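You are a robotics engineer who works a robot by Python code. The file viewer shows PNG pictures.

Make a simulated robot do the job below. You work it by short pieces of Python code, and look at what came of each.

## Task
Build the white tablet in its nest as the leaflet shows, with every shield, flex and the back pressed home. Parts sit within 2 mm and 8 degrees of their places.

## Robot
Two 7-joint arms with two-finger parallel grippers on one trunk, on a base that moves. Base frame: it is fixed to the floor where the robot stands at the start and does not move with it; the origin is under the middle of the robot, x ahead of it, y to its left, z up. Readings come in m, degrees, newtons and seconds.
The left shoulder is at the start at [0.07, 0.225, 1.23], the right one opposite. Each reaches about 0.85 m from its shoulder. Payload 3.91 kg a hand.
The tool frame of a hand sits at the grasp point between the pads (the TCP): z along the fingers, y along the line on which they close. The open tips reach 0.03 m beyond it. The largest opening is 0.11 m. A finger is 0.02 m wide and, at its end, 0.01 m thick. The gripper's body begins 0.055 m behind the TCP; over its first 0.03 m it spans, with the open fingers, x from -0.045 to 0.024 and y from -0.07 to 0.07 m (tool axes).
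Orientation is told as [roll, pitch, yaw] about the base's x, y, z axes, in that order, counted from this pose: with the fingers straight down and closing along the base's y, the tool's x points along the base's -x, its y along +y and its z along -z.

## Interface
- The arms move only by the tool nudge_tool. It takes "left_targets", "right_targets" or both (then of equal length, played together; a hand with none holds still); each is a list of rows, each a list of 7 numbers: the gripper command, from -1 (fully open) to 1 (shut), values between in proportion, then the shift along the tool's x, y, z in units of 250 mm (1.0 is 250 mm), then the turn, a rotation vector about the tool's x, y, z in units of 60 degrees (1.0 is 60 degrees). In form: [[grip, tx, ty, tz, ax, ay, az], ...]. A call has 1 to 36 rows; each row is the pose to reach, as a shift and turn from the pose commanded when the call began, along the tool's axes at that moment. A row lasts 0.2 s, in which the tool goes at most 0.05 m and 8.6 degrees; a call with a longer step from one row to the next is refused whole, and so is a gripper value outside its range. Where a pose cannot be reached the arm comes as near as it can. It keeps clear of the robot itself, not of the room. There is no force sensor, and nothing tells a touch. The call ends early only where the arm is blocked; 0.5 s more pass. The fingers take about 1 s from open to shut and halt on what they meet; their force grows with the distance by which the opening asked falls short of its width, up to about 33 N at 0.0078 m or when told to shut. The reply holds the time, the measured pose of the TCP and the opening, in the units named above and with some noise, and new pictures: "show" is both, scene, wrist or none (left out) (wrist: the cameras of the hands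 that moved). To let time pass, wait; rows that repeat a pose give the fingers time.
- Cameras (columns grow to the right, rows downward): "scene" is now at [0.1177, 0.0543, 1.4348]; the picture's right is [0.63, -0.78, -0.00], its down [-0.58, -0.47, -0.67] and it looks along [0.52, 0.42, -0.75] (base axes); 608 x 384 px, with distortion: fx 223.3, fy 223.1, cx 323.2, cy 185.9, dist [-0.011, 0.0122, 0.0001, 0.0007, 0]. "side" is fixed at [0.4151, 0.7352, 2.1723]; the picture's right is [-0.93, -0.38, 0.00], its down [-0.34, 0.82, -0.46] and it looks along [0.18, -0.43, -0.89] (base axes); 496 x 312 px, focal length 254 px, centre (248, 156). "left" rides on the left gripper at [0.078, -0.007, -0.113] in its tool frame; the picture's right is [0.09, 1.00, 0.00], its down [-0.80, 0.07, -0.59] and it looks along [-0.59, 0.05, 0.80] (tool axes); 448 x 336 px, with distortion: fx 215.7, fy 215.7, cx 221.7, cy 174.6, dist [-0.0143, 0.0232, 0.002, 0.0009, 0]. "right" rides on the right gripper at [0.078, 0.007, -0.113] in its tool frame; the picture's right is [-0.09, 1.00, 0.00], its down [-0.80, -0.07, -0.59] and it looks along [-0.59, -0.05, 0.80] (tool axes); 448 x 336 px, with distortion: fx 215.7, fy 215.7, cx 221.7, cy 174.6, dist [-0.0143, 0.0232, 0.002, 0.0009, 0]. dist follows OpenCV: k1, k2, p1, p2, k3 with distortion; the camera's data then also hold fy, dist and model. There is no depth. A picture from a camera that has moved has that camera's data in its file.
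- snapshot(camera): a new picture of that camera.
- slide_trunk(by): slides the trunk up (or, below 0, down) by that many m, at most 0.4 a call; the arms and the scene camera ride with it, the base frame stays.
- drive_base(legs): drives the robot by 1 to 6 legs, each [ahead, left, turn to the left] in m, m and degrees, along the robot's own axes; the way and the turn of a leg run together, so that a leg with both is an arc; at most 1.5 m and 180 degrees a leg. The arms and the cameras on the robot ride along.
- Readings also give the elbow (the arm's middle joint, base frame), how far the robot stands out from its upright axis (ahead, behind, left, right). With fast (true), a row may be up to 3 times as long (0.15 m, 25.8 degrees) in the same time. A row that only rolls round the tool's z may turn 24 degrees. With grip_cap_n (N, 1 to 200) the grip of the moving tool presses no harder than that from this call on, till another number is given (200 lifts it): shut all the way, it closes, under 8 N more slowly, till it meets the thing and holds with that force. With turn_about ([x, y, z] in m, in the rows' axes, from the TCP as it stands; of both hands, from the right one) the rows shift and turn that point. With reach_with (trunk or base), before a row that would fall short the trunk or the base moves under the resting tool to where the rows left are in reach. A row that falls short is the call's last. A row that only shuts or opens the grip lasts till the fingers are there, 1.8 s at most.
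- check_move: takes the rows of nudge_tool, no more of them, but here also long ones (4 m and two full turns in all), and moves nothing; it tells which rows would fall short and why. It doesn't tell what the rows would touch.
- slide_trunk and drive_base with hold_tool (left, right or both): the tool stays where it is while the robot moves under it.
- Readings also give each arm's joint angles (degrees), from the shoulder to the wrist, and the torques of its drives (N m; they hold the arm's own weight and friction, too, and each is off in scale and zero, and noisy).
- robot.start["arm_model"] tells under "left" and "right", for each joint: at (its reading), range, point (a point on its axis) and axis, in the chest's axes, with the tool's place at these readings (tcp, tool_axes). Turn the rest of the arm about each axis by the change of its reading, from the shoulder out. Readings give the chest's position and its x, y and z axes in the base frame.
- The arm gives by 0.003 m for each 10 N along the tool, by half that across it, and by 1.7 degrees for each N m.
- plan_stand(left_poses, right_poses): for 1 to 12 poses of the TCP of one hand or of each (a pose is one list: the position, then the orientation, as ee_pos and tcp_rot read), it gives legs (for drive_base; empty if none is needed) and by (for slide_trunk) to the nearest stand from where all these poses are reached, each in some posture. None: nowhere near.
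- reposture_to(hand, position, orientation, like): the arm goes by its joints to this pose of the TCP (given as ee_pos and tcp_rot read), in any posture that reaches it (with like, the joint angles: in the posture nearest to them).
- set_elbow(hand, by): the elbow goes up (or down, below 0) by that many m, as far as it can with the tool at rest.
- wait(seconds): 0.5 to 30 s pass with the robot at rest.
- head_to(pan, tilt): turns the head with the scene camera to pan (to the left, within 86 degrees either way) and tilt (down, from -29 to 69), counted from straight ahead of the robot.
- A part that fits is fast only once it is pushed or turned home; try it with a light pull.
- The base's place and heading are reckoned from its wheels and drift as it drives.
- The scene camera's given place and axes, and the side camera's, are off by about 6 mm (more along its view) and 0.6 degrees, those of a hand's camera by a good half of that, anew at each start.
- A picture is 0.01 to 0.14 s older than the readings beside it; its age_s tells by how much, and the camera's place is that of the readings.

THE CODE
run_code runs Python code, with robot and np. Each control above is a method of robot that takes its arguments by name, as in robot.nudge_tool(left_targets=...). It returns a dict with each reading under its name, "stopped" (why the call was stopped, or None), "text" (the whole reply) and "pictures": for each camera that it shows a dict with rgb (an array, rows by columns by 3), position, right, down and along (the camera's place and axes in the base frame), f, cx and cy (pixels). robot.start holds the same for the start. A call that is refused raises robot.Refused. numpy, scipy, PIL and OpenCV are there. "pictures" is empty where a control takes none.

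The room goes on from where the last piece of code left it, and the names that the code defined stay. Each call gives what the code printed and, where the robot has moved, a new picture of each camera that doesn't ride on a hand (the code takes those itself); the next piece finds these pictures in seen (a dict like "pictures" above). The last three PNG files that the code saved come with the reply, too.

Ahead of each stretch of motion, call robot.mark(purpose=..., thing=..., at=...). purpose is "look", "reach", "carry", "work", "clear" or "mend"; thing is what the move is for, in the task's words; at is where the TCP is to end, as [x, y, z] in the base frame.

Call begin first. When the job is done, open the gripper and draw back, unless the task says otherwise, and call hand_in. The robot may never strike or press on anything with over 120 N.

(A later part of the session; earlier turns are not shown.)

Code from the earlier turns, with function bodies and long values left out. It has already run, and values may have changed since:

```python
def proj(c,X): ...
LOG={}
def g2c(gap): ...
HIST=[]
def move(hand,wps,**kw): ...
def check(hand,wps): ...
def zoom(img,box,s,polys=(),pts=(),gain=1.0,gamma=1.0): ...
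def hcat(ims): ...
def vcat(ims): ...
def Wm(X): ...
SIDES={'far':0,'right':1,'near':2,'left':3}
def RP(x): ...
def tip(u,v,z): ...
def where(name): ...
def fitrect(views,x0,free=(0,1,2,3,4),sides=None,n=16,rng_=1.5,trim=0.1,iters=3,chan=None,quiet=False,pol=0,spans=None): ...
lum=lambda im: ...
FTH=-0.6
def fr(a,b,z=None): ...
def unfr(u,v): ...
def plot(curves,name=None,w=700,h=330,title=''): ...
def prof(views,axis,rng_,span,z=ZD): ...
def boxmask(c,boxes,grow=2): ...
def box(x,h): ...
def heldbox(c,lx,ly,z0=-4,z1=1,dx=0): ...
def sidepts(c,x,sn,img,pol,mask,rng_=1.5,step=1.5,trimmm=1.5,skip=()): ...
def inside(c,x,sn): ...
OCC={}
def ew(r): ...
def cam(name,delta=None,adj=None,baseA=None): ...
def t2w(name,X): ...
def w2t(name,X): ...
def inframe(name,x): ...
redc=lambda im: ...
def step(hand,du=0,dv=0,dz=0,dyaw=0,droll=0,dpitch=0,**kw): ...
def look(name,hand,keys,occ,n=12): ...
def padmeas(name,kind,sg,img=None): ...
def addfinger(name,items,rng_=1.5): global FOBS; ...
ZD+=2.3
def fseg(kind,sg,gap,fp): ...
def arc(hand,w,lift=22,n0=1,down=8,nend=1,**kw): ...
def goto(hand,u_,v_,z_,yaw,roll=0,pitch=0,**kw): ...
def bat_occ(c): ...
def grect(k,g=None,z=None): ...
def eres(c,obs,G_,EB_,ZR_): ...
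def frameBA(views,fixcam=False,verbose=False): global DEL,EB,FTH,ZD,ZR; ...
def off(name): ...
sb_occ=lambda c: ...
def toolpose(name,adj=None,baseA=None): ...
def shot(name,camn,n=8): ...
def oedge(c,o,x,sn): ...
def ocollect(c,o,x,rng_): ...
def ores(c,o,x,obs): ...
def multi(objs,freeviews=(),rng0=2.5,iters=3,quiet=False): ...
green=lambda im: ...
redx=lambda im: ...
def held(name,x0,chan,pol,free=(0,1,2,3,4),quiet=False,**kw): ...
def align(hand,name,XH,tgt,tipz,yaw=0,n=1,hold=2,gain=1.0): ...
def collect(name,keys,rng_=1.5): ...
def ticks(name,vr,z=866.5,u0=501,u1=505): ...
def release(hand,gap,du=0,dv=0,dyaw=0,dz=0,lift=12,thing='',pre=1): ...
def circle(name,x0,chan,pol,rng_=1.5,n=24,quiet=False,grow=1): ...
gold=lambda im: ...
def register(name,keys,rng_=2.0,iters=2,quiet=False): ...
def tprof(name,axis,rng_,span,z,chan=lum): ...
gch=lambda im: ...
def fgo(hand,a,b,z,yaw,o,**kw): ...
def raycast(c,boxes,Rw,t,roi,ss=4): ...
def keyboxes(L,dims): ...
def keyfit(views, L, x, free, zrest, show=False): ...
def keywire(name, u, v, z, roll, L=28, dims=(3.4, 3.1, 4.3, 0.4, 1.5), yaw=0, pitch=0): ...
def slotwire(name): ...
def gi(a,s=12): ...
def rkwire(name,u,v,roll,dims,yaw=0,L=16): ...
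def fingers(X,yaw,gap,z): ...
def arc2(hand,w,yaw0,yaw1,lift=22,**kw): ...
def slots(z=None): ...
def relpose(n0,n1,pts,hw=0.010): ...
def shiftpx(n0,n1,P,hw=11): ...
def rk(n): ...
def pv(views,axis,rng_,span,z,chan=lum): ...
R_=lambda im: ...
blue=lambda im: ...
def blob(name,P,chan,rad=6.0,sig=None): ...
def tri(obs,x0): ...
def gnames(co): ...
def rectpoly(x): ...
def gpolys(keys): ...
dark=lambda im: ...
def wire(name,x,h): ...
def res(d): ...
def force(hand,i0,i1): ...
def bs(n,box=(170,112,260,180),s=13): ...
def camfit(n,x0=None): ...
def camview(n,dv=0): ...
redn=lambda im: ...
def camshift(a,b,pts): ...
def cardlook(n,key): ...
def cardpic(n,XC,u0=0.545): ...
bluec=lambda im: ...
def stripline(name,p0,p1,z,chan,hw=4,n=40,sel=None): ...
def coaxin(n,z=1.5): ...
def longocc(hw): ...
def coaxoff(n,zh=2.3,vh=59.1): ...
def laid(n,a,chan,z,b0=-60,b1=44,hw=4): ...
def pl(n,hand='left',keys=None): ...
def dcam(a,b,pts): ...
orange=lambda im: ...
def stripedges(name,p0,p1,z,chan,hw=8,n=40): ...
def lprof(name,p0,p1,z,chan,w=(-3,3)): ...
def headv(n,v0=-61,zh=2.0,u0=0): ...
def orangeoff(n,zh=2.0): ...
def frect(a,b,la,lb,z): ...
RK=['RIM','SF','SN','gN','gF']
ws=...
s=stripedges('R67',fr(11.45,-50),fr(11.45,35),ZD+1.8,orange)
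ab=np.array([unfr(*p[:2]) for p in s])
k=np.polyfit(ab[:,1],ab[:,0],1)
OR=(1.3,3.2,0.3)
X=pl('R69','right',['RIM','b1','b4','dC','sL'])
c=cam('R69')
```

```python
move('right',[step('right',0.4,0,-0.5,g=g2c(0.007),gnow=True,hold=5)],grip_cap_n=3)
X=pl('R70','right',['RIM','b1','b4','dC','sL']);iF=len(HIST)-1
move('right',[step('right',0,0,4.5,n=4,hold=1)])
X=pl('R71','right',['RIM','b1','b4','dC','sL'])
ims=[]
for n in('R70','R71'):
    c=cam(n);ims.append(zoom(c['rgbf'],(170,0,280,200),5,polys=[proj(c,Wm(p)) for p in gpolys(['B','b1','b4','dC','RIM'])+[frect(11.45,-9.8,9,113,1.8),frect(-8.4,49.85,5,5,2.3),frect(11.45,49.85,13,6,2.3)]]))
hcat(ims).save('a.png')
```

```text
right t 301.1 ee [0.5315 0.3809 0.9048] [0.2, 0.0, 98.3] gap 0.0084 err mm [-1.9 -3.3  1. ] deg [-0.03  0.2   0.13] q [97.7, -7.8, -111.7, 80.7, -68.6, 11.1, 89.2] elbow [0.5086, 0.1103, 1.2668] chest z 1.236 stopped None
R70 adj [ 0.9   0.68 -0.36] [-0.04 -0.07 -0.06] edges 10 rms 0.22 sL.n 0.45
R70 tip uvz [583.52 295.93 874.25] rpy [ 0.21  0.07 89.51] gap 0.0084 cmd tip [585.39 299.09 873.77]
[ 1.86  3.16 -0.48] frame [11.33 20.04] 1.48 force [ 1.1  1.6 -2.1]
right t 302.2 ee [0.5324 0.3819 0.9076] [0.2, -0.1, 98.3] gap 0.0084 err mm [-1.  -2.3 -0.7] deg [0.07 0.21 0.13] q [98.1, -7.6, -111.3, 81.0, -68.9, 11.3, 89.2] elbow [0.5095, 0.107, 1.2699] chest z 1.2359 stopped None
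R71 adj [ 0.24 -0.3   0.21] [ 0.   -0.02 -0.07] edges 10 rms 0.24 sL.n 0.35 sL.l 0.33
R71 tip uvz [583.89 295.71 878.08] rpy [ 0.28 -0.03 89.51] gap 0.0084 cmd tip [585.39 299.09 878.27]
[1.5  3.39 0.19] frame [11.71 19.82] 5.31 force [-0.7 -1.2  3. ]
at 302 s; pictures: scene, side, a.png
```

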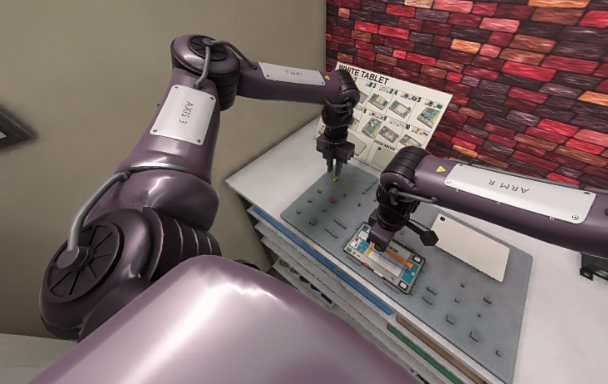

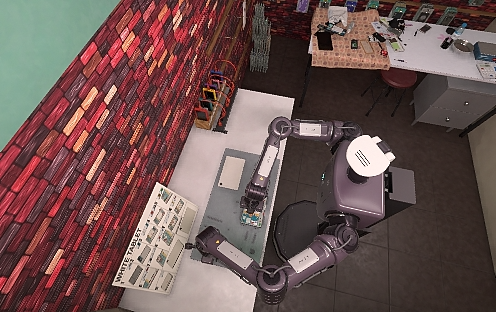

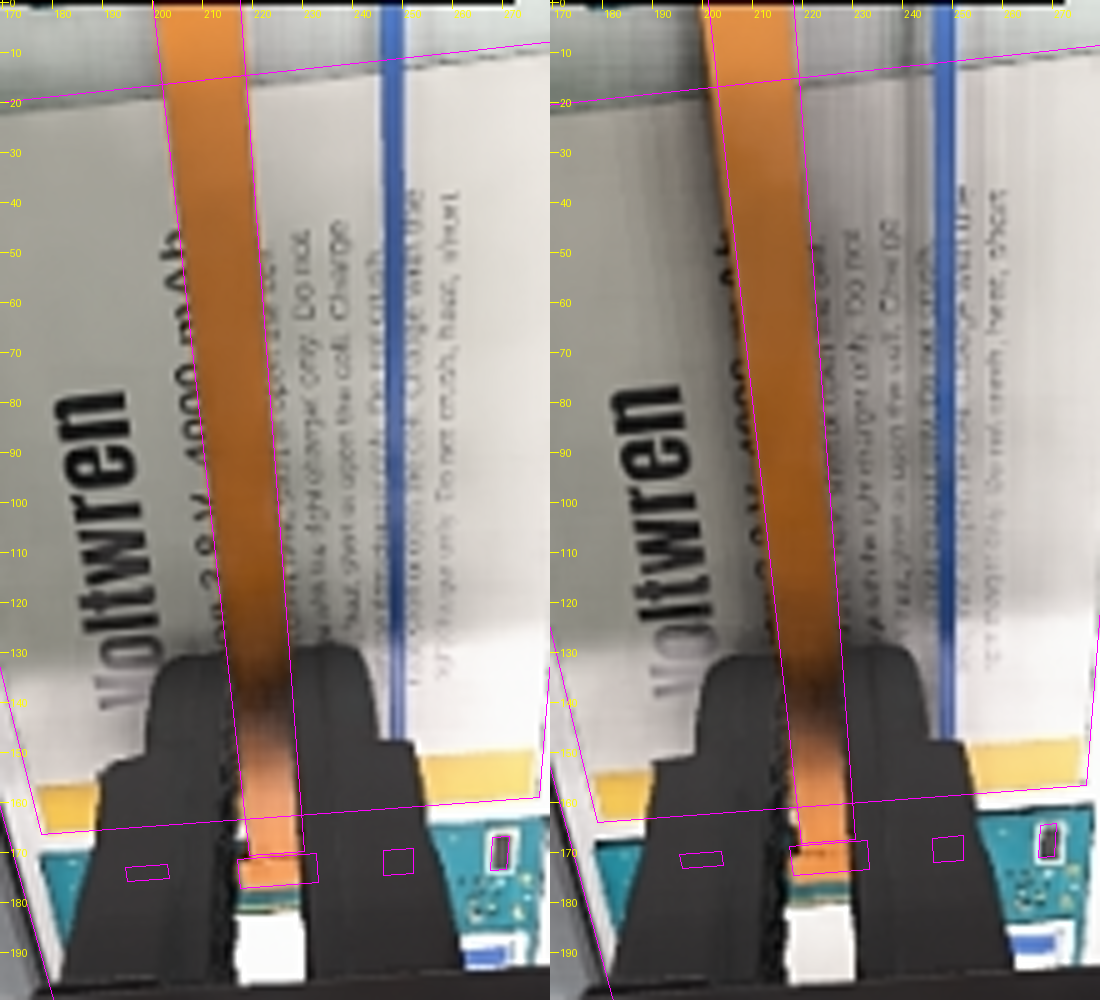

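```python
for n in('R62','R70','R71'):
    s=stripedges('T:'+n,(0,-85),(0,-12),1.0,orange,hw=8,n=20);print(n,np.round(s[:,1]).astype(int).tolist());print('   w',s[:,2].round(2).tolist());print('   u',s[:,0].round(2).tolist())
shot('S71','scene',24);shot('L91','left',16)
a=zoom(LOG['S63']['rgbf'],(335,215,435,300),7);b=zoom(LOG['S71']['rgbf'],(335,215,435,300),7)
hcat([a,b]).save('a.png')
hcat([zoom(LOG['L90']['rgbf'],(360,200,448,280),8),zoom(LOG['L91']['rgbf'],(360,200,448,280),8)]).save('b.png')
```

```text
R62 [-66, -62, -58, -54, -50, -47, -43, -39, -35, -31, -27, -24, -20, -16]
   w [9.43, 12.97, 12.83, 8.99, 9.08, 8.98, 8.9, 8.76, 8.79, 8.79, 8.84, 8.87, 8.86, 8.77]
   u [3.32, 0.01, 0.04, -0.07, -0.03, -0.03, -0.02, -0.03, -0.01, 0.08, 0.03, 0.01, -0.05, -0.01]
R70 [-77, -73, -70, -66, -62, -58, -54, -50, -47, -43, -39, -35, -31, -27, -24, -20, -16]
   w [8.87, 8.82, 8.82, 8.87, 8.86, 8.86, 8.87, 8.91, 8.94, 8.91, 8.71, 8.71, 8.64, 8.75, 8.8, 8.69, 8.71]
   u [-0.07, -0.06, -0.04, -0.06, -0.11, -0.06, -0.07, -0.05, -0.03, -0.04, -0.05, -0.05, 0.01, -0.01, -0.02, -0.05, 0.03]
R71 [-77, -73, -70, -66, -62, -58, -54, -50, -47, -43, -39, -35, -31, -27, -24, -20, -16]
   w [9.16, 9.14, 9.16, 9.11, 9.11, 9.04, 9.04, 9.02, 9.03, 9.02, 8.89, 8.84, 8.85, 8.9, 8.94, 8.93, 8.95]
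   u [0.2, 0.19, 0.21, 0.18, 0.13, 0.08, 0.09, 0.1, 0.13, 0.14, 0.14, 0.12, 0.16, 0.08, 0.04, 0.0, 0.03]
at 302 s; pictures: a.png, b.png
```

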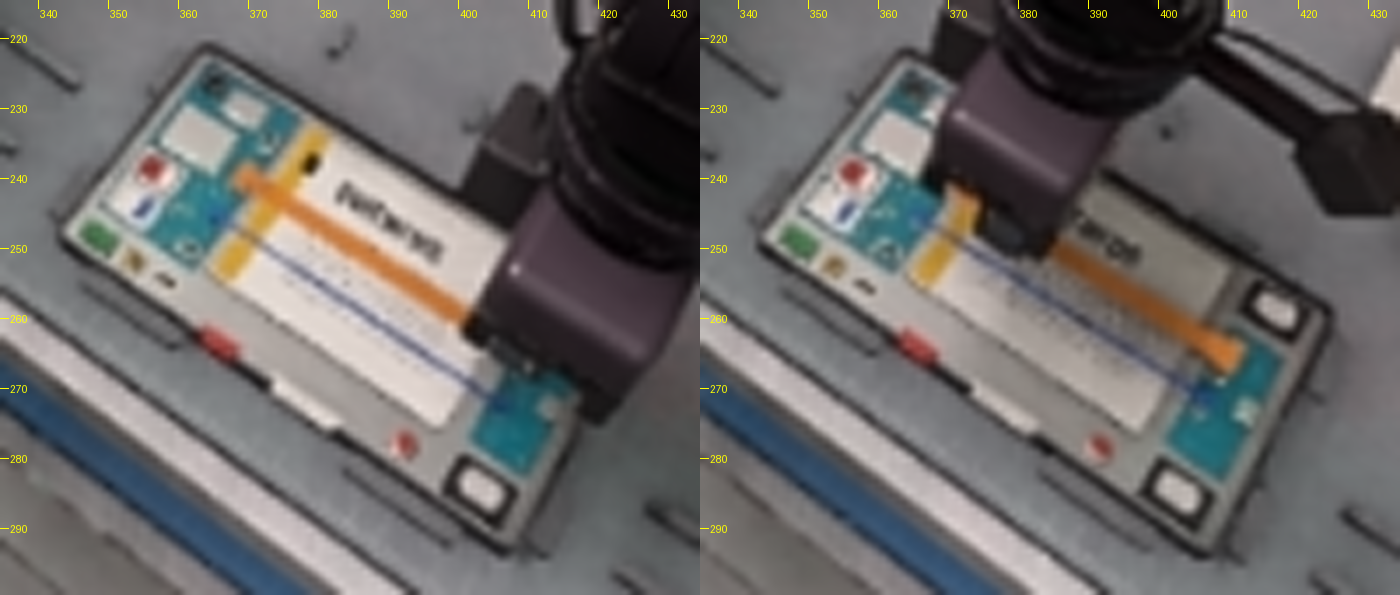

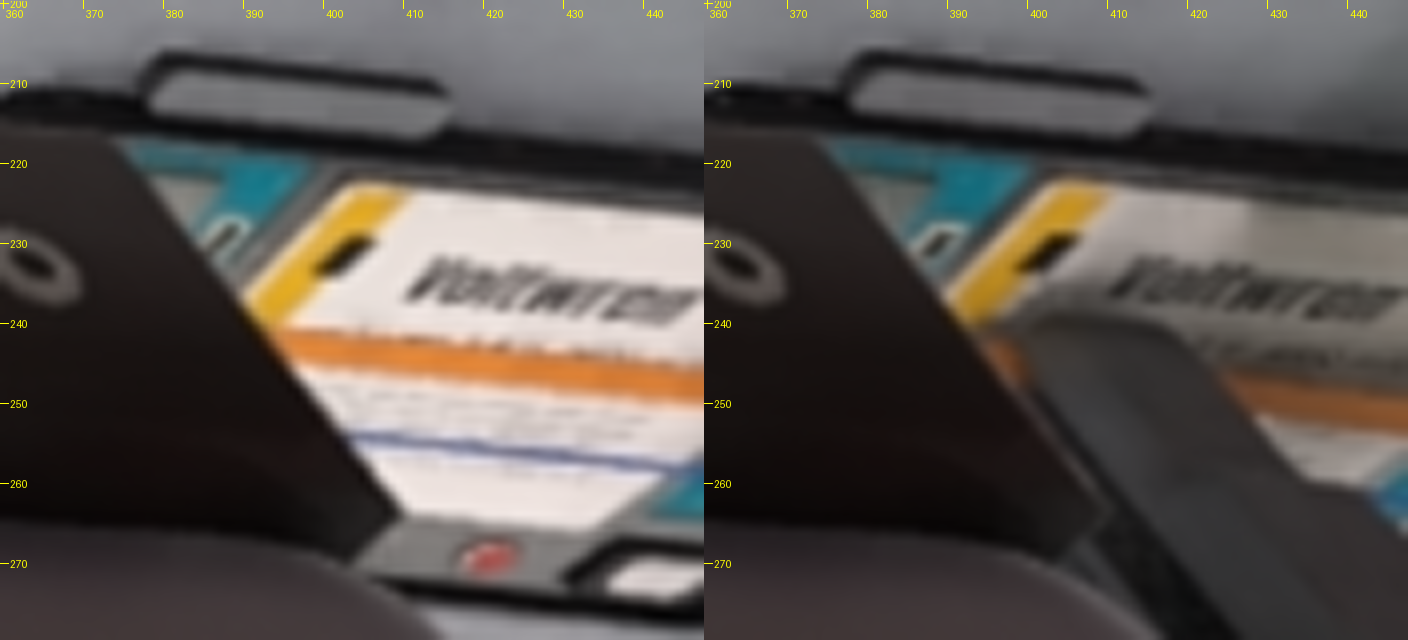

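```python
cl=cam('L90')
def colcent(n,x,y0,y1):
    g=orange(LOG[n]['rgbf']);v=g[y0:y1,x-1:x+2].mean(1);v=v-np.median(v);w=np.clip(v-.4*v.max(),0,None);return (w*np.arange(y0,y1)).sum()/w.sum()
for b in(60,50,40,30,20,10,0,-10,-20,-30,-40,-50):
    q=proj(cl,Wm(np.array([[*fr(11.45,b),ZD+1.8+dz] for dz in(0,5)])/1e3));print(b,q.round(1).tolist())
for x in(397,398,399,430,434,438,442,446):
    print(x,round(colcent('L90',x,241 if x<400 else 238,256),2),round(colcent('L91',x,241 if x<400 else 240,258),2))
def headprof(n):
    return [lprof('T:'+n,(0,20),(0,45),1.5,ch,w=(-1.5,1.5))[:2]+(n,) for ch in(lum,)]
plot(headprof('R69')+headprof('R70')+headprof('R71'),w=1000).save('a.png')
hcat([zoom(LOG[n]['rgbf'],(205,150,245,195),11) for n in('R69','R70','R71')]).save('b.png')
```

```text
60 [[371.1, 239.5], [373.4, 242.8]]
50 [[378.5, 240.2], [380.9, 243.5]]
40 [[385.9, 240.9], [388.4, 244.2]]
30 [[393.2, 241.6], [395.9, 244.9]]
20 [[400.6, 242.3], [403.4, 245.7]]
10 [[408.0, 243.0], [410.9, 246.4]]
0 [[415.4, 243.7], [418.4, 247.1]]
-10 [[422.8, 244.5], [426.0, 247.9]]
-20 [[430.3, 245.2], [433.6, 248.7]]
-30 [[437.8, 246.0], [441.2, 249.5]]
-40 [[445.3, 246.8], [448.9, 250.3]]
-50 [[452.9, 247.6], [456.7, 251.1]]
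397 242.78 244.24
398 242.95 244.73
399 243.09 245.16
430 246.17 249.19
434 246.61 249.89
438 246.96 250.42
442 247.43 250.95
446 247.89 251.43
at 302 s; pictures: a.png, b.png
```

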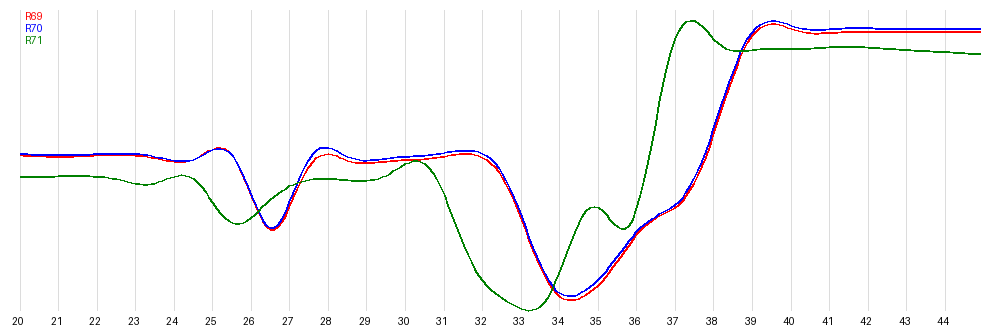

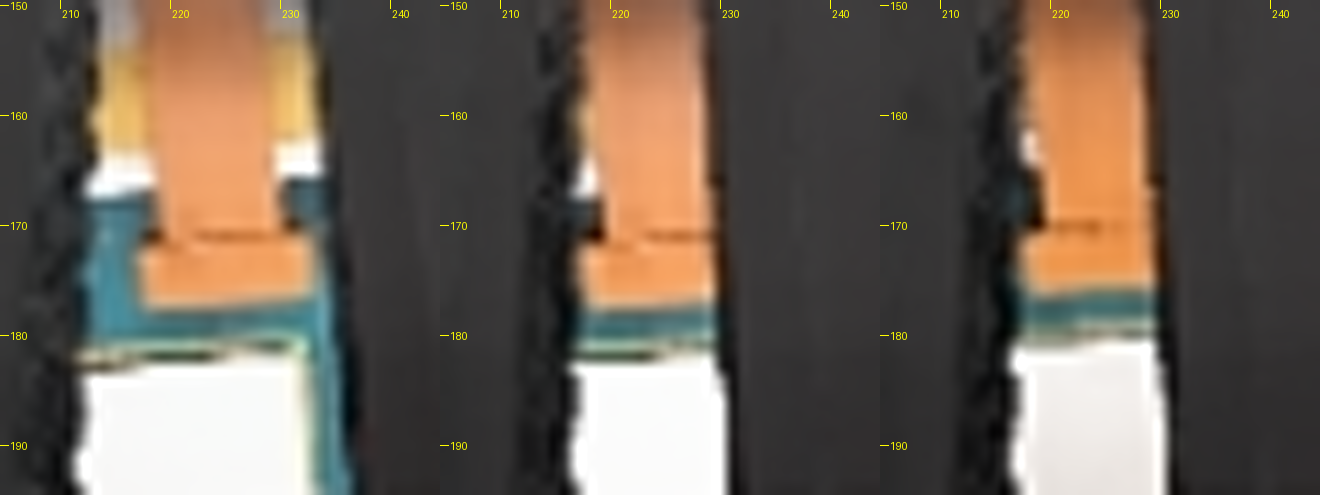

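```python
move('right',[step('right',0,0,2.0,n=2,hold=1)])
X=pl('R72','right',['RIM','b1','b4','dC','sL']);shot('L92','left',16)
for x in(397,398,399,430,434,438,442,446):
    print(x,round(colcent('L90',x,241 if x<400 else 238,256),2),round(colcent('L91',x,241 if x<400 else 240,258),2),round(colcent('L92',x,241 if x<400 else 240,261),2))
plot(headprof('R70')+headprof('R71')+headprof('R72'),w=1000).save('a.png')
hcat([zoom(LOG[n]['rgbf'],(205,150,245,195),11) for n in('R70','R71','R72')]).save('b.png')
hcat([zoom(LOG['L91']['rgbf'],(380,220,448,280),8),zoom(LOG['L92']['rgbf'],(380,220,448,280),8)]).save('c.png')
```

```text
right t 302.9 ee [0.5319 0.3799 0.9101] [0.2, -0.1, 98.3] gap 0.0084 err mm [-1.5 -4.3 -0.2] deg [0.07 0.21 0.13] q [98.2, -7.5, -111.1, 81.2, -69.0, 11.3, 89.3] elbow [0.5076, 0.105, 1.27] chest z 1.236 stopped None
R72 adj [ 0.27  0.86 -0.56] [-0.01 -0.04 -0.06] edges 10 rms 0.19 dC.n -0.33
R72 tip uvz [583.63 295.68 879.36] rpy [ 0.24 -0.01 89.5 ] gap 0.0084 cmd tip [585.39 299.09 880.27]
[1.76 3.42 0.91] frame [11.44 19.78] 6.59 force [-1.1 -2.1  2.6]
397 242.78 244.24 244.86
398 242.95 244.73 245.28
399 243.09 245.16 245.9
430 246.17 249.19 250.57
434 246.61 249.89 251.24
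438 246.96 250.42 251.84
442 247.43 250.95 252.45
446 247.89 251.43 253.05
at 304 s; pictures: scene, side, a.png, b.png, c.png
```

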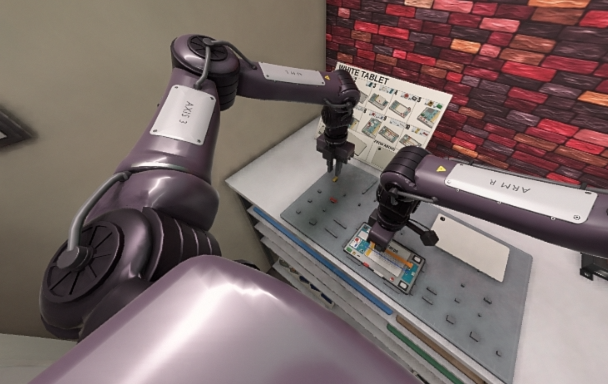

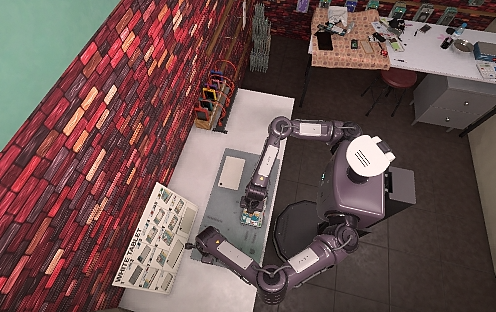

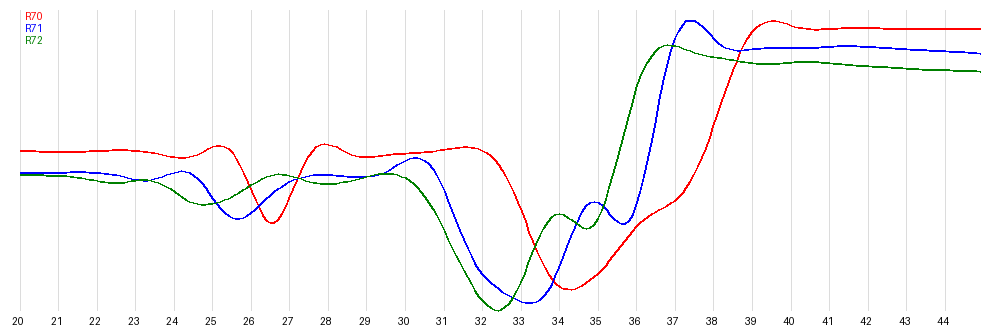

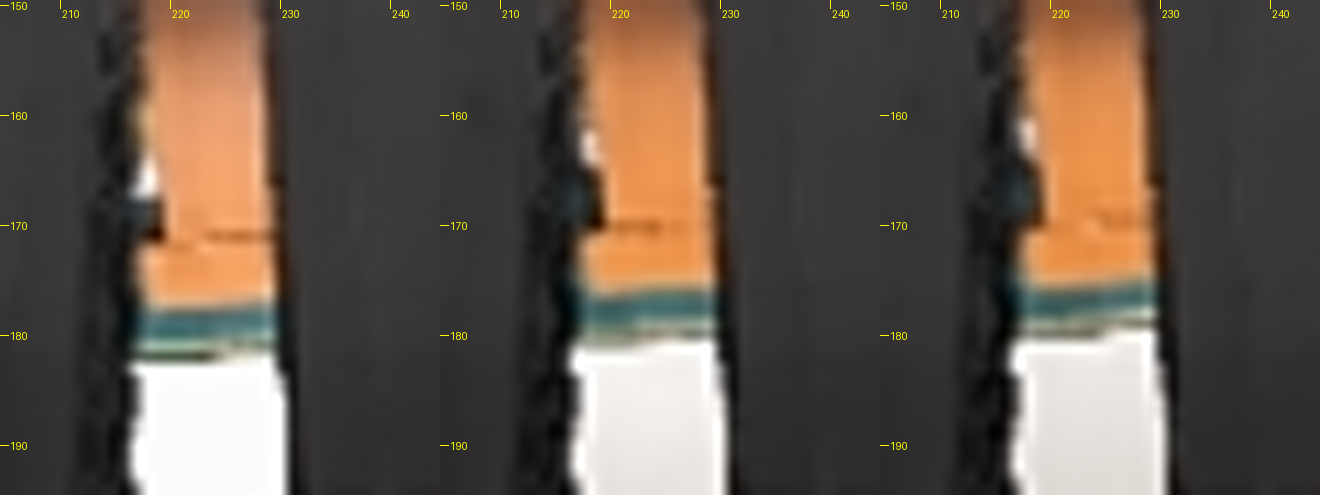

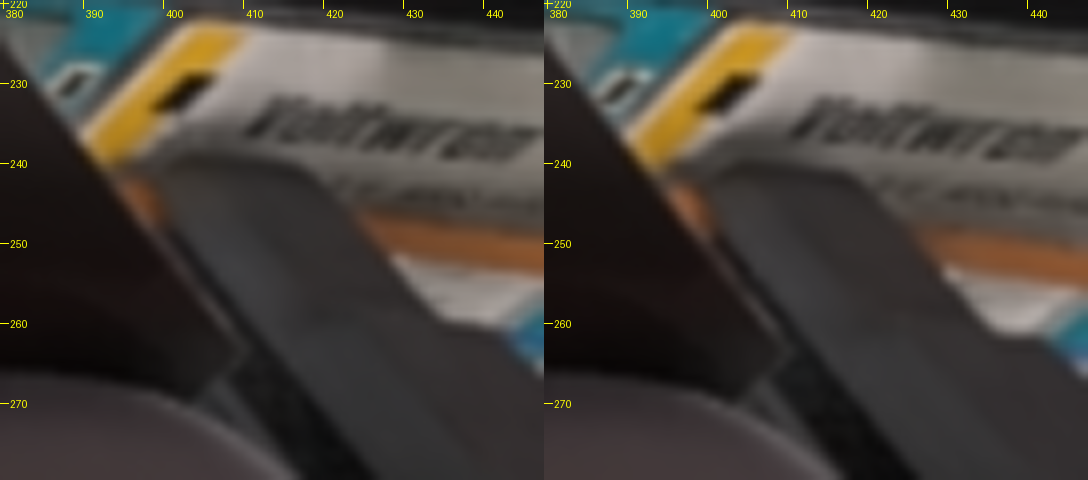

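```python
robot.mark(purpose='mend',thing='orange flex, lay the right end back down',at=[float(x) for x in tip(*fr(11.5,20),ZD+1.4)])
move('right',[step('right',0,0,-6.3,n=4,hold=1),step('right',0,0,-6.3,g=g2c(0.0135),gnow=True,hold=3)],grip_cap_n=8)
OR=(1.6,3.3,0.5)
robot.mark(purpose='mend',thing='orange flex, right head',at=[float(x) for x in tip(*fr(11.5,-40),ZD+12)])
move('right',[step('right',0,0,9,n=2),fgo('right',12,-25,13,90,OR,n=2,hold=1)])
shot('R73','right',16);OCC['R73']=lambda c:[];register('R73',['RIM','SF','SN','gN','gF','S']);X,r=where('R73');print(off('R73'),unfr(*X[:2]),X[2]-ZD)
c=cam('R73');ov=gpolys(['S','sBig','sCo'])+[frect(11.4,-69.43,13,6,2.2),frect(-8.6,-69.35,5,5,2.3)]
vcat([zoom(c['rgbf'],(170,30,290,100),9,polys=[proj(c,Wm(p)) for p in ov]),zoom(c['rgbf'],(170,30,290,100),9)]).save('a.png')
```

```text
right t 306.5 ee [0.5329 0.3823 0.9041] [0.0, 0.5, 98.4] gap 0.0132 err mm [-0.5 -1.9  0.1] deg [-0.49 -0.07  0.23] q [97.7, -8.2, -111.7, 80.3, -68.9, 11.0, 89.1] elbow [0.5069, 0.1084, 1.2672] chest z 1.236 stopped None
right t 308.1 ee [0.5386 0.3365 0.9152] [0.0, 0.5, 98.4] gap 0.0132 err mm [-1.6 -3.3 -1.1] deg [-0.49 -0.07  0.23] q [100.2, 0.5, -111.4, 89.9, -68.9, 9.9, 89.4] elbow [0.5178, 0.0663, 1.2814] chest z 1.2339 stopped None
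R73 adj [ 0.28 -0.02  0.7 ] [-0.05 -0.06 -0.26] edges 23 rms 0.19 gN.l 0.31 gF.n 0.36 gF.l 0.31
R73 tip uvz [583.84 250.97 886.16] rpy [ 0.03  0.51 89.44] gap 0.0132 cmd tip [585.37 254.19 886.27]
[1.53157263 3.21703028 0.10501691] [ 12.06765288 -24.91639756] 13.394983090225537
at 308 s; pictures: scene, side, a.png
```

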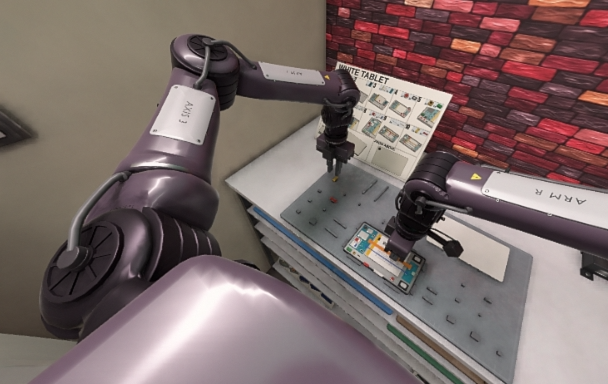

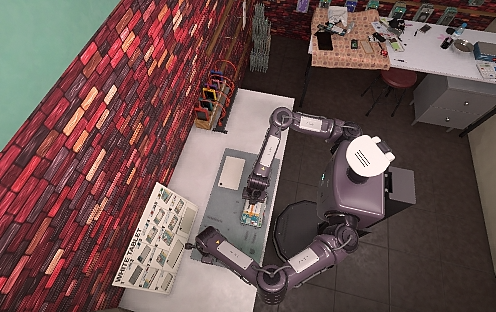

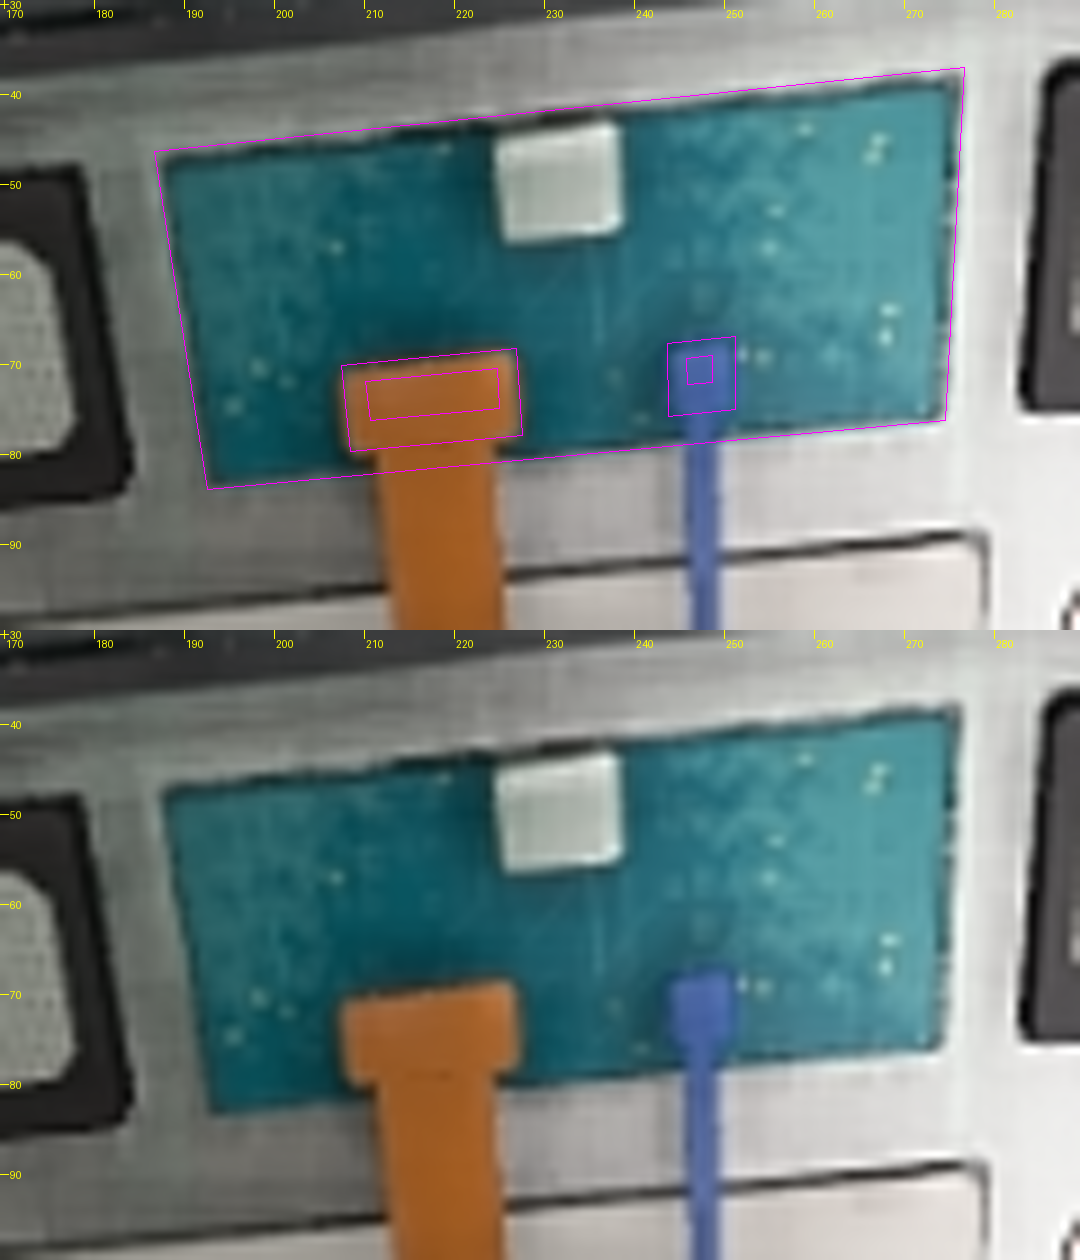

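```python
shot('L93','left',16);shot('S73','scene',24)
vcat([hcat([zoom(LOG[n]['rgbf'],(375,210,448,275),8) for n in('L90','L91')]),hcat([zoom(LOG[n]['rgbf'],(375,210,448,275),8) for n in('L92','L93')])]).save('a.png')
hcat([zoom(LOG[n]['rgbf'],(390,250,430,298),11) for n in('S63','S71','S73')]).save('b.png')
```

```text
at 308 s; pictures: a.png, b.png
```

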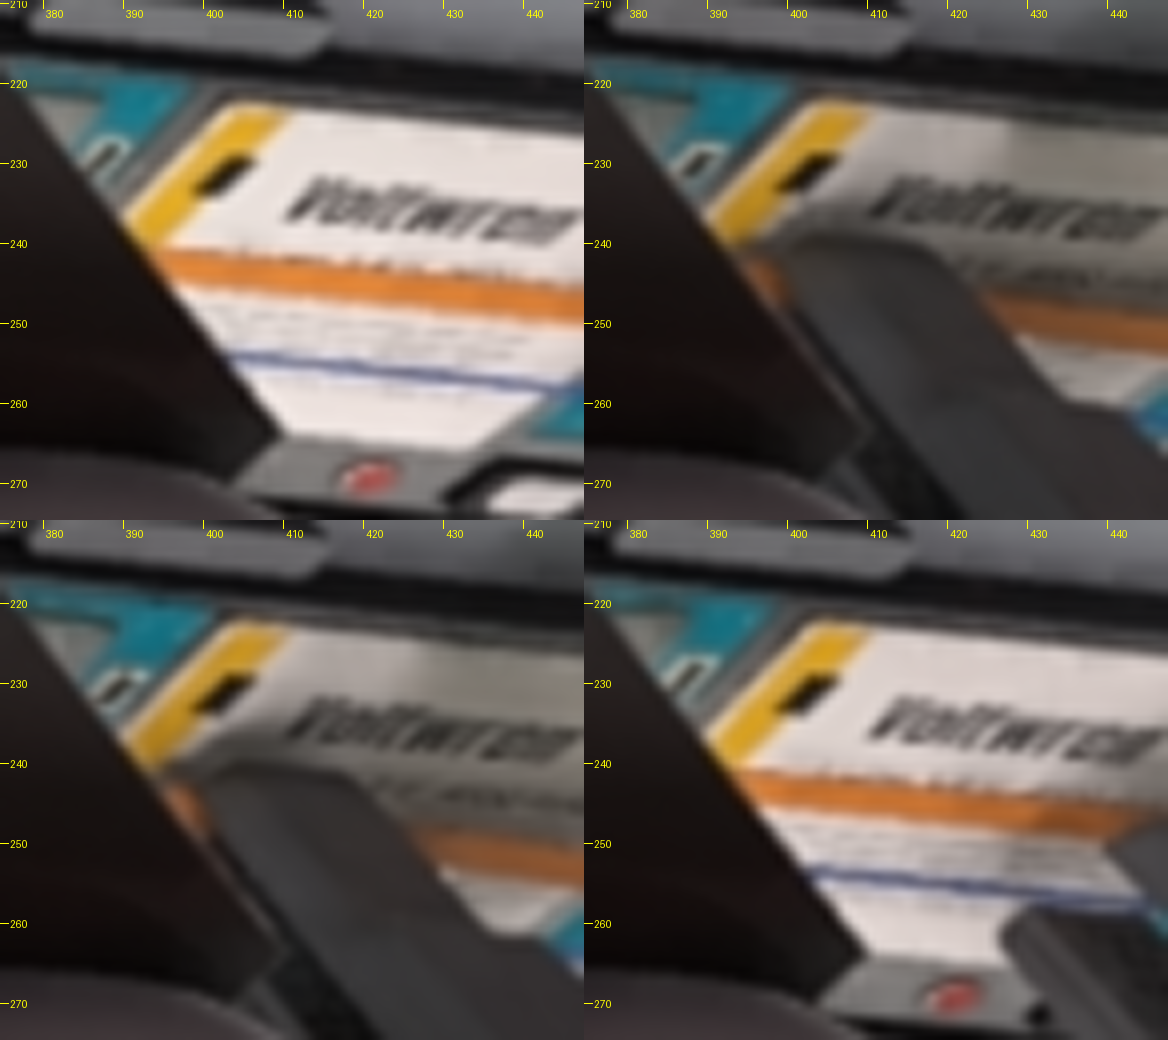

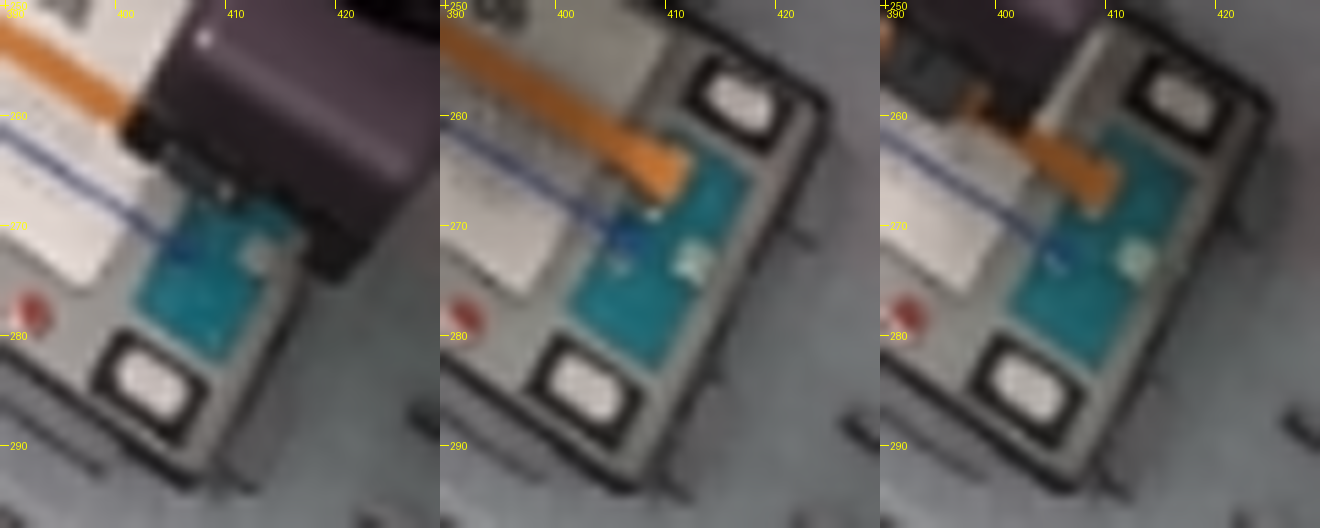

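```python
x=fitrect(['R60','R61','R73','R64','R65','R66'],[*fr(1.1,-82.5),FTH,9,8,ZD+2.0],free=(0,1,3,4,5),sides={'R60':['far','near','left','right'],'R61':['far','near','left','right'],'R73':['far','near','left'],'R64':['far','left'],'R65':['far','left'],'R66':['left']} if 'far' in SIDES else None,n=8)
print(SIDES,unfr(*x[:2]),x[5]-ZD)
c=cam('R73');zoom(c['rgbf'],(100,0,360,210),4.5,polys=[proj(c,Wm(p)) for p in gpolys(['B','S','RIM'])+[RP(x)]]).save('a.png')
hcat([zoom(LOG[n]['rgbf'],(338,215,390,268),10) for n in('S63','S73')]).save('b.png')
```

```text
[572.41, 193.23, -0.53, 8.64, 6.55, 874.66] R60.f:8 0.09/0.08 R60.n:8 -0.09/0.04 R60.l:8 0.05/0.04 R60.r:8 0.00/0.10 R61.f:8 -0.05/0.05 R61.n:8 0.02/0.05 R61.l:8 0.02/0.06 R61.r:8 -0.01/0.11 R73.f:8 0.04/0.20 R73.n:8 0.02/0.06 R73.l:8 -0.11/0.05 R64.f:8 0.00/0.10 R64.l:8 0.21/0.56 R65.f:8 -0.07/0.06 R65.l:8 0.23/0.80 R66.l:5 0.20/0.60
{'far': 0, 'right': 1, 'near': 2, 'left': 3} [  1.1801119  -82.76092883] 1.8956379319999996
at 308 s; pictures: a.png, b.png
```

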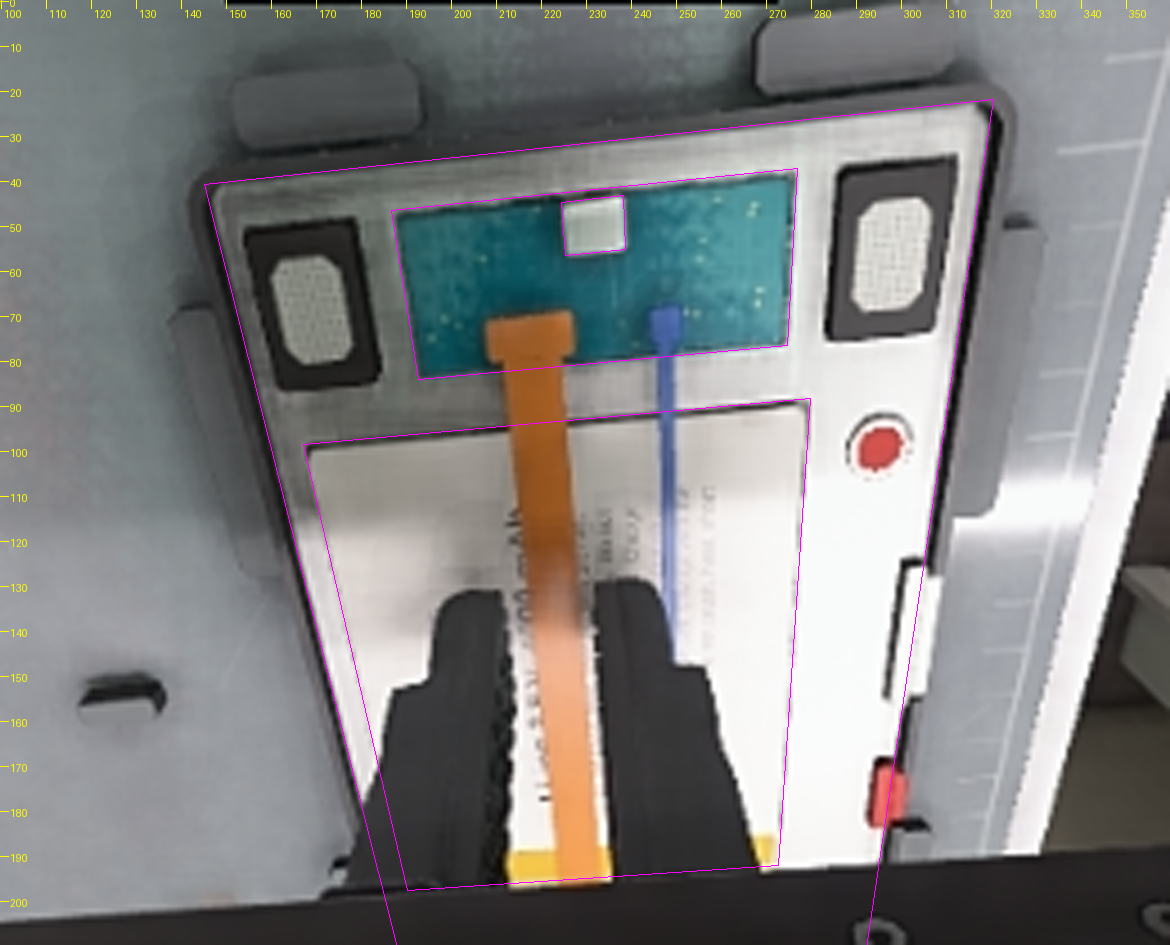

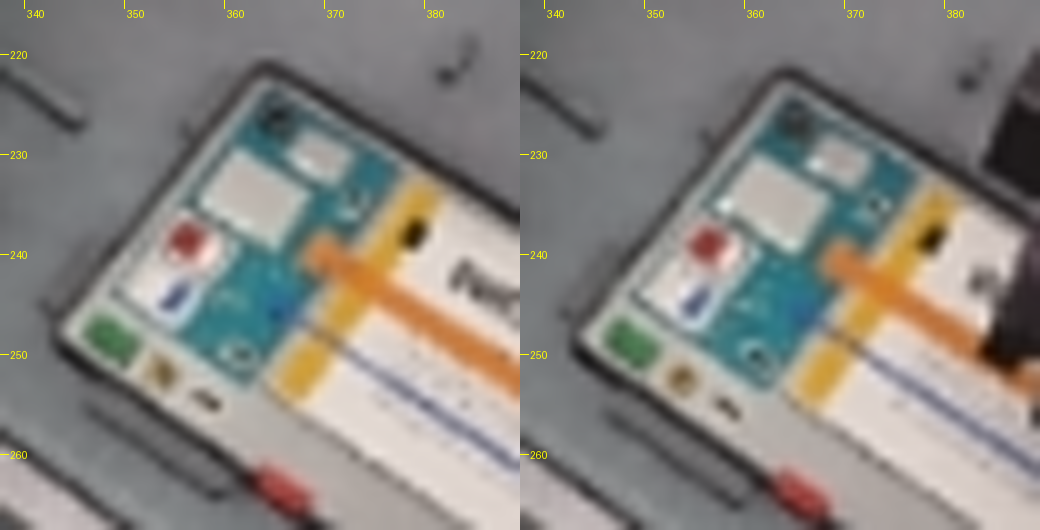

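```python
OR=(1.8,3.4,0.0)
robot.mark(purpose='work',thing='orange flex, right head',at=[float(x) for x in tip(*fr(13,-69.3),ZD+2)])
move('right',[fgo('right',13,-64,10,90,OR,g=1.0,pitch=-1.2,n=3),fgo('right',13,-69.3,6,90,OR,pitch=-1.2,n=1,hold=1)])
iF=len(HIST)-1
X=pl('R74','right',RK)
ab=unfr(*X[:2]);d=np.array([13,-69.3])-ab
move('right',[step('right',d[0],d[1],-4,n=1),step('right',d[0],d[1],-14.5,n=5,hold=3)])
X=pl('R75','right',RK)
c=cam('R75');zoom(c['rgbf'],(140,80,330,200),6,polys=[proj(c,Wm(p)) for p in gpolys(['S','SF','SN','gN','gF','B','sBig','sCo','RIM'])]).save('a.png')
```

```text
right t 309.6 ee [0.5457 0.2934 0.9077] [-1.0, 0.1, 98.3] gap 0.0002 err mm [-1.3 -2.7 -1.1] deg [-0.14  0.18  0.13] q [100.1, 8.5, -112.9, 97.2, -67.6, 6.0, 88.2] elbow [0.5224, 0.0247, 1.2794] chest z 1.2339 stopped None
R74 adj [ 0.62 -0.17 -0.82] [-0.25 -0.08 -0.19] edges 19 rms 0.17 SF.l -0.56 SN.l -0.77 gN.l 0.44 gF.n 0.32
R74 tip uvz [584.32 206.63 877.34] rpy [-0.93  0.38 89.39] gap 0.0002 cmd tip [586.16 209.98 878.77]
[1.83 3.35 1.42] frame [ 12.96 -69.25] 4.58 force [0. 0. 0.]
right t 311.4 ee [0.5465 0.2933 0.9057] [-1.3, 0.2, 98.3] gap 0.0002 err mm [-0.6 -2.8 11.4] deg [-0.19 -0.13  0.13] q [100.5, 7.7, -114.1, 96.5, -66.4, 6.4, 88.1] elbow [0.5246, 0.0257, 1.2837] chest z 1.2345 stopped None
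R75 adj [-0.32  0.49 -0.45] [-0.4  -0.03 -0.19] edges 19 rms 0.20 SF.l -0.53 SN.l -0.82 gF.n 0.32 gF.l 0.31
R75 tip uvz [584.68 206.74 875.04] rpy [-1.2   0.57 89.38] gap 0.0002 cmd tip [586.19 209.94 864.27]
[  1.51   3.2  -10.78] frame [ 13.32 -69.14] 2.28 force [  2.6   5.5 -26.4]
at 312 s; pictures: scene, side, a.png
```

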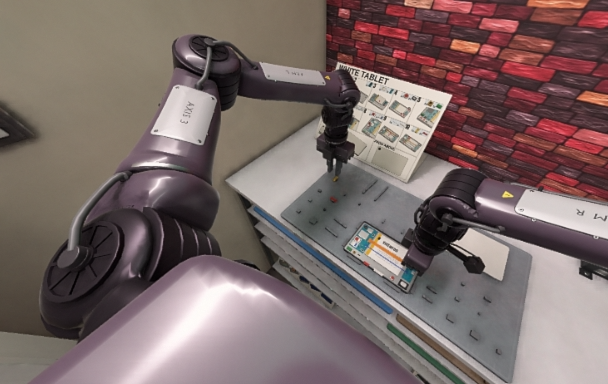

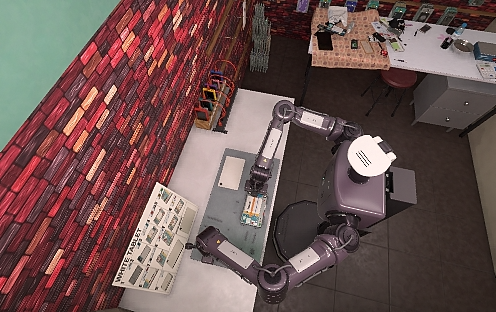

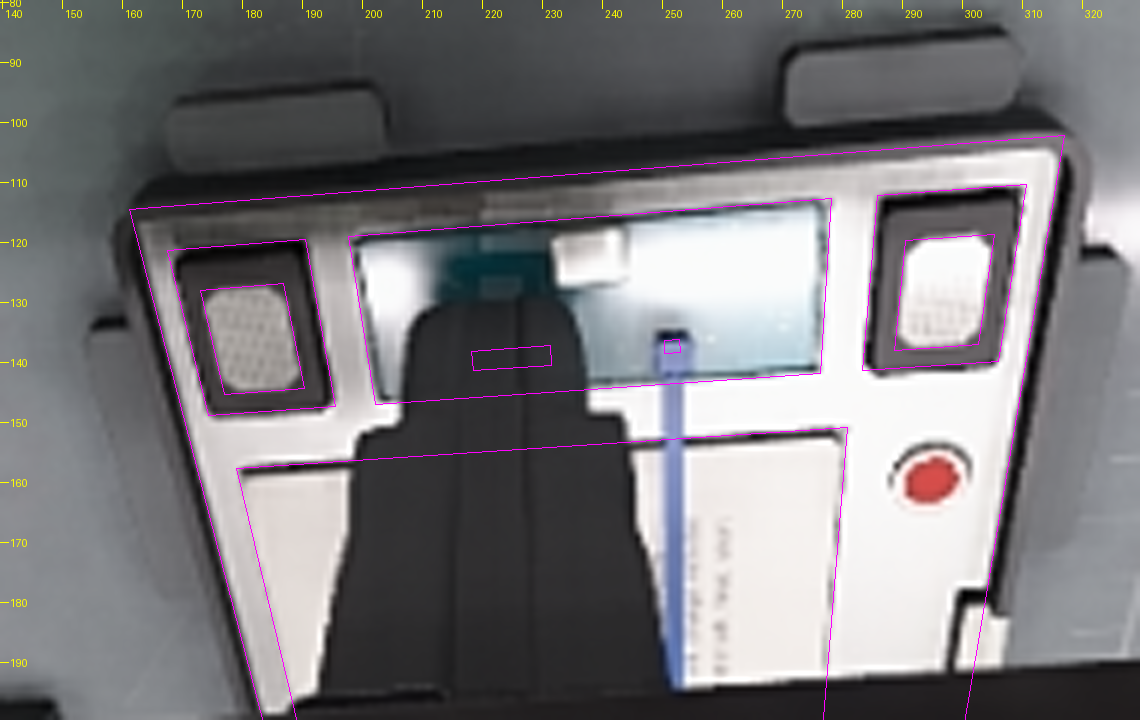

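```python
robot.mark(purpose='work',thing='coax, right head',at=[float(x) for x in tip(*fr(-10,-69),ZD+2)])
k=dict(droll=1.0,dpitch=1.2)
move('right',[step('right',0,0,14.5,n=3),step('right',-11,0.3,17,n=1,**k),step('right',-23,0.6,15,n=1,**k),step('right',-23,0.6,10.5,n=1,**k),step('right',-23,0.6,0.5,n=5,hold=3,**k)])
X=pl('R76','right',RK)
c=cam('R76');zoom(c['rgbf'],(110,80,300,200),6,polys=[proj(c,Wm(p)) for p in gpolys(['S','SF','SN','gN','gF','B','sBig','sCo','RIM'])+[frect(11.4,-69.43,13,6,2.2)]]).save('a.png')
c=cam('R56');zoom(c['rgbf'],(0,0,448,336),2.4).save('b.png');where('R56')
```

```text
right t 314.7 ee [0.5238 0.2892 0.9064] [-0.4, -0.8, 98.2] gap 0.0002 err mm [-1.1 -3.6 11.6] deg [-0.14 -0.43  0.05] q [99.6, 9.5, -112.7, 100.8, -66.7, 5.1, 90.7] elbow [0.5273, 0.0171, 1.2763] chest z 1.2345 stopped None
R76 adj [ 0.07  0.53 -0.18] [-0.1   0.06 -0.18] edges 19 rms 0.32 SF.l -0.62 SN.n 0.33 SN.l -0.99 gN.l 0.43
R76 tip uvz [561.61 206.74 874.99] rpy [-0.13 -0.69 89.27] gap 0.0002 cmd tip [563.19 210.54 864.77]
[  1.58   3.79 -10.22] frame [ -9.75 -69.35] 2.22 force [  2.9   7.5 -28.4]
R56 tip uvz [647.45 109.17 936.22] rpy [ 0.16 -0.02 89.85] gap 0.0179 cmd tip [650. 112. 935.]
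at 315 s; pictures: scene, side, a.png, b.png
```

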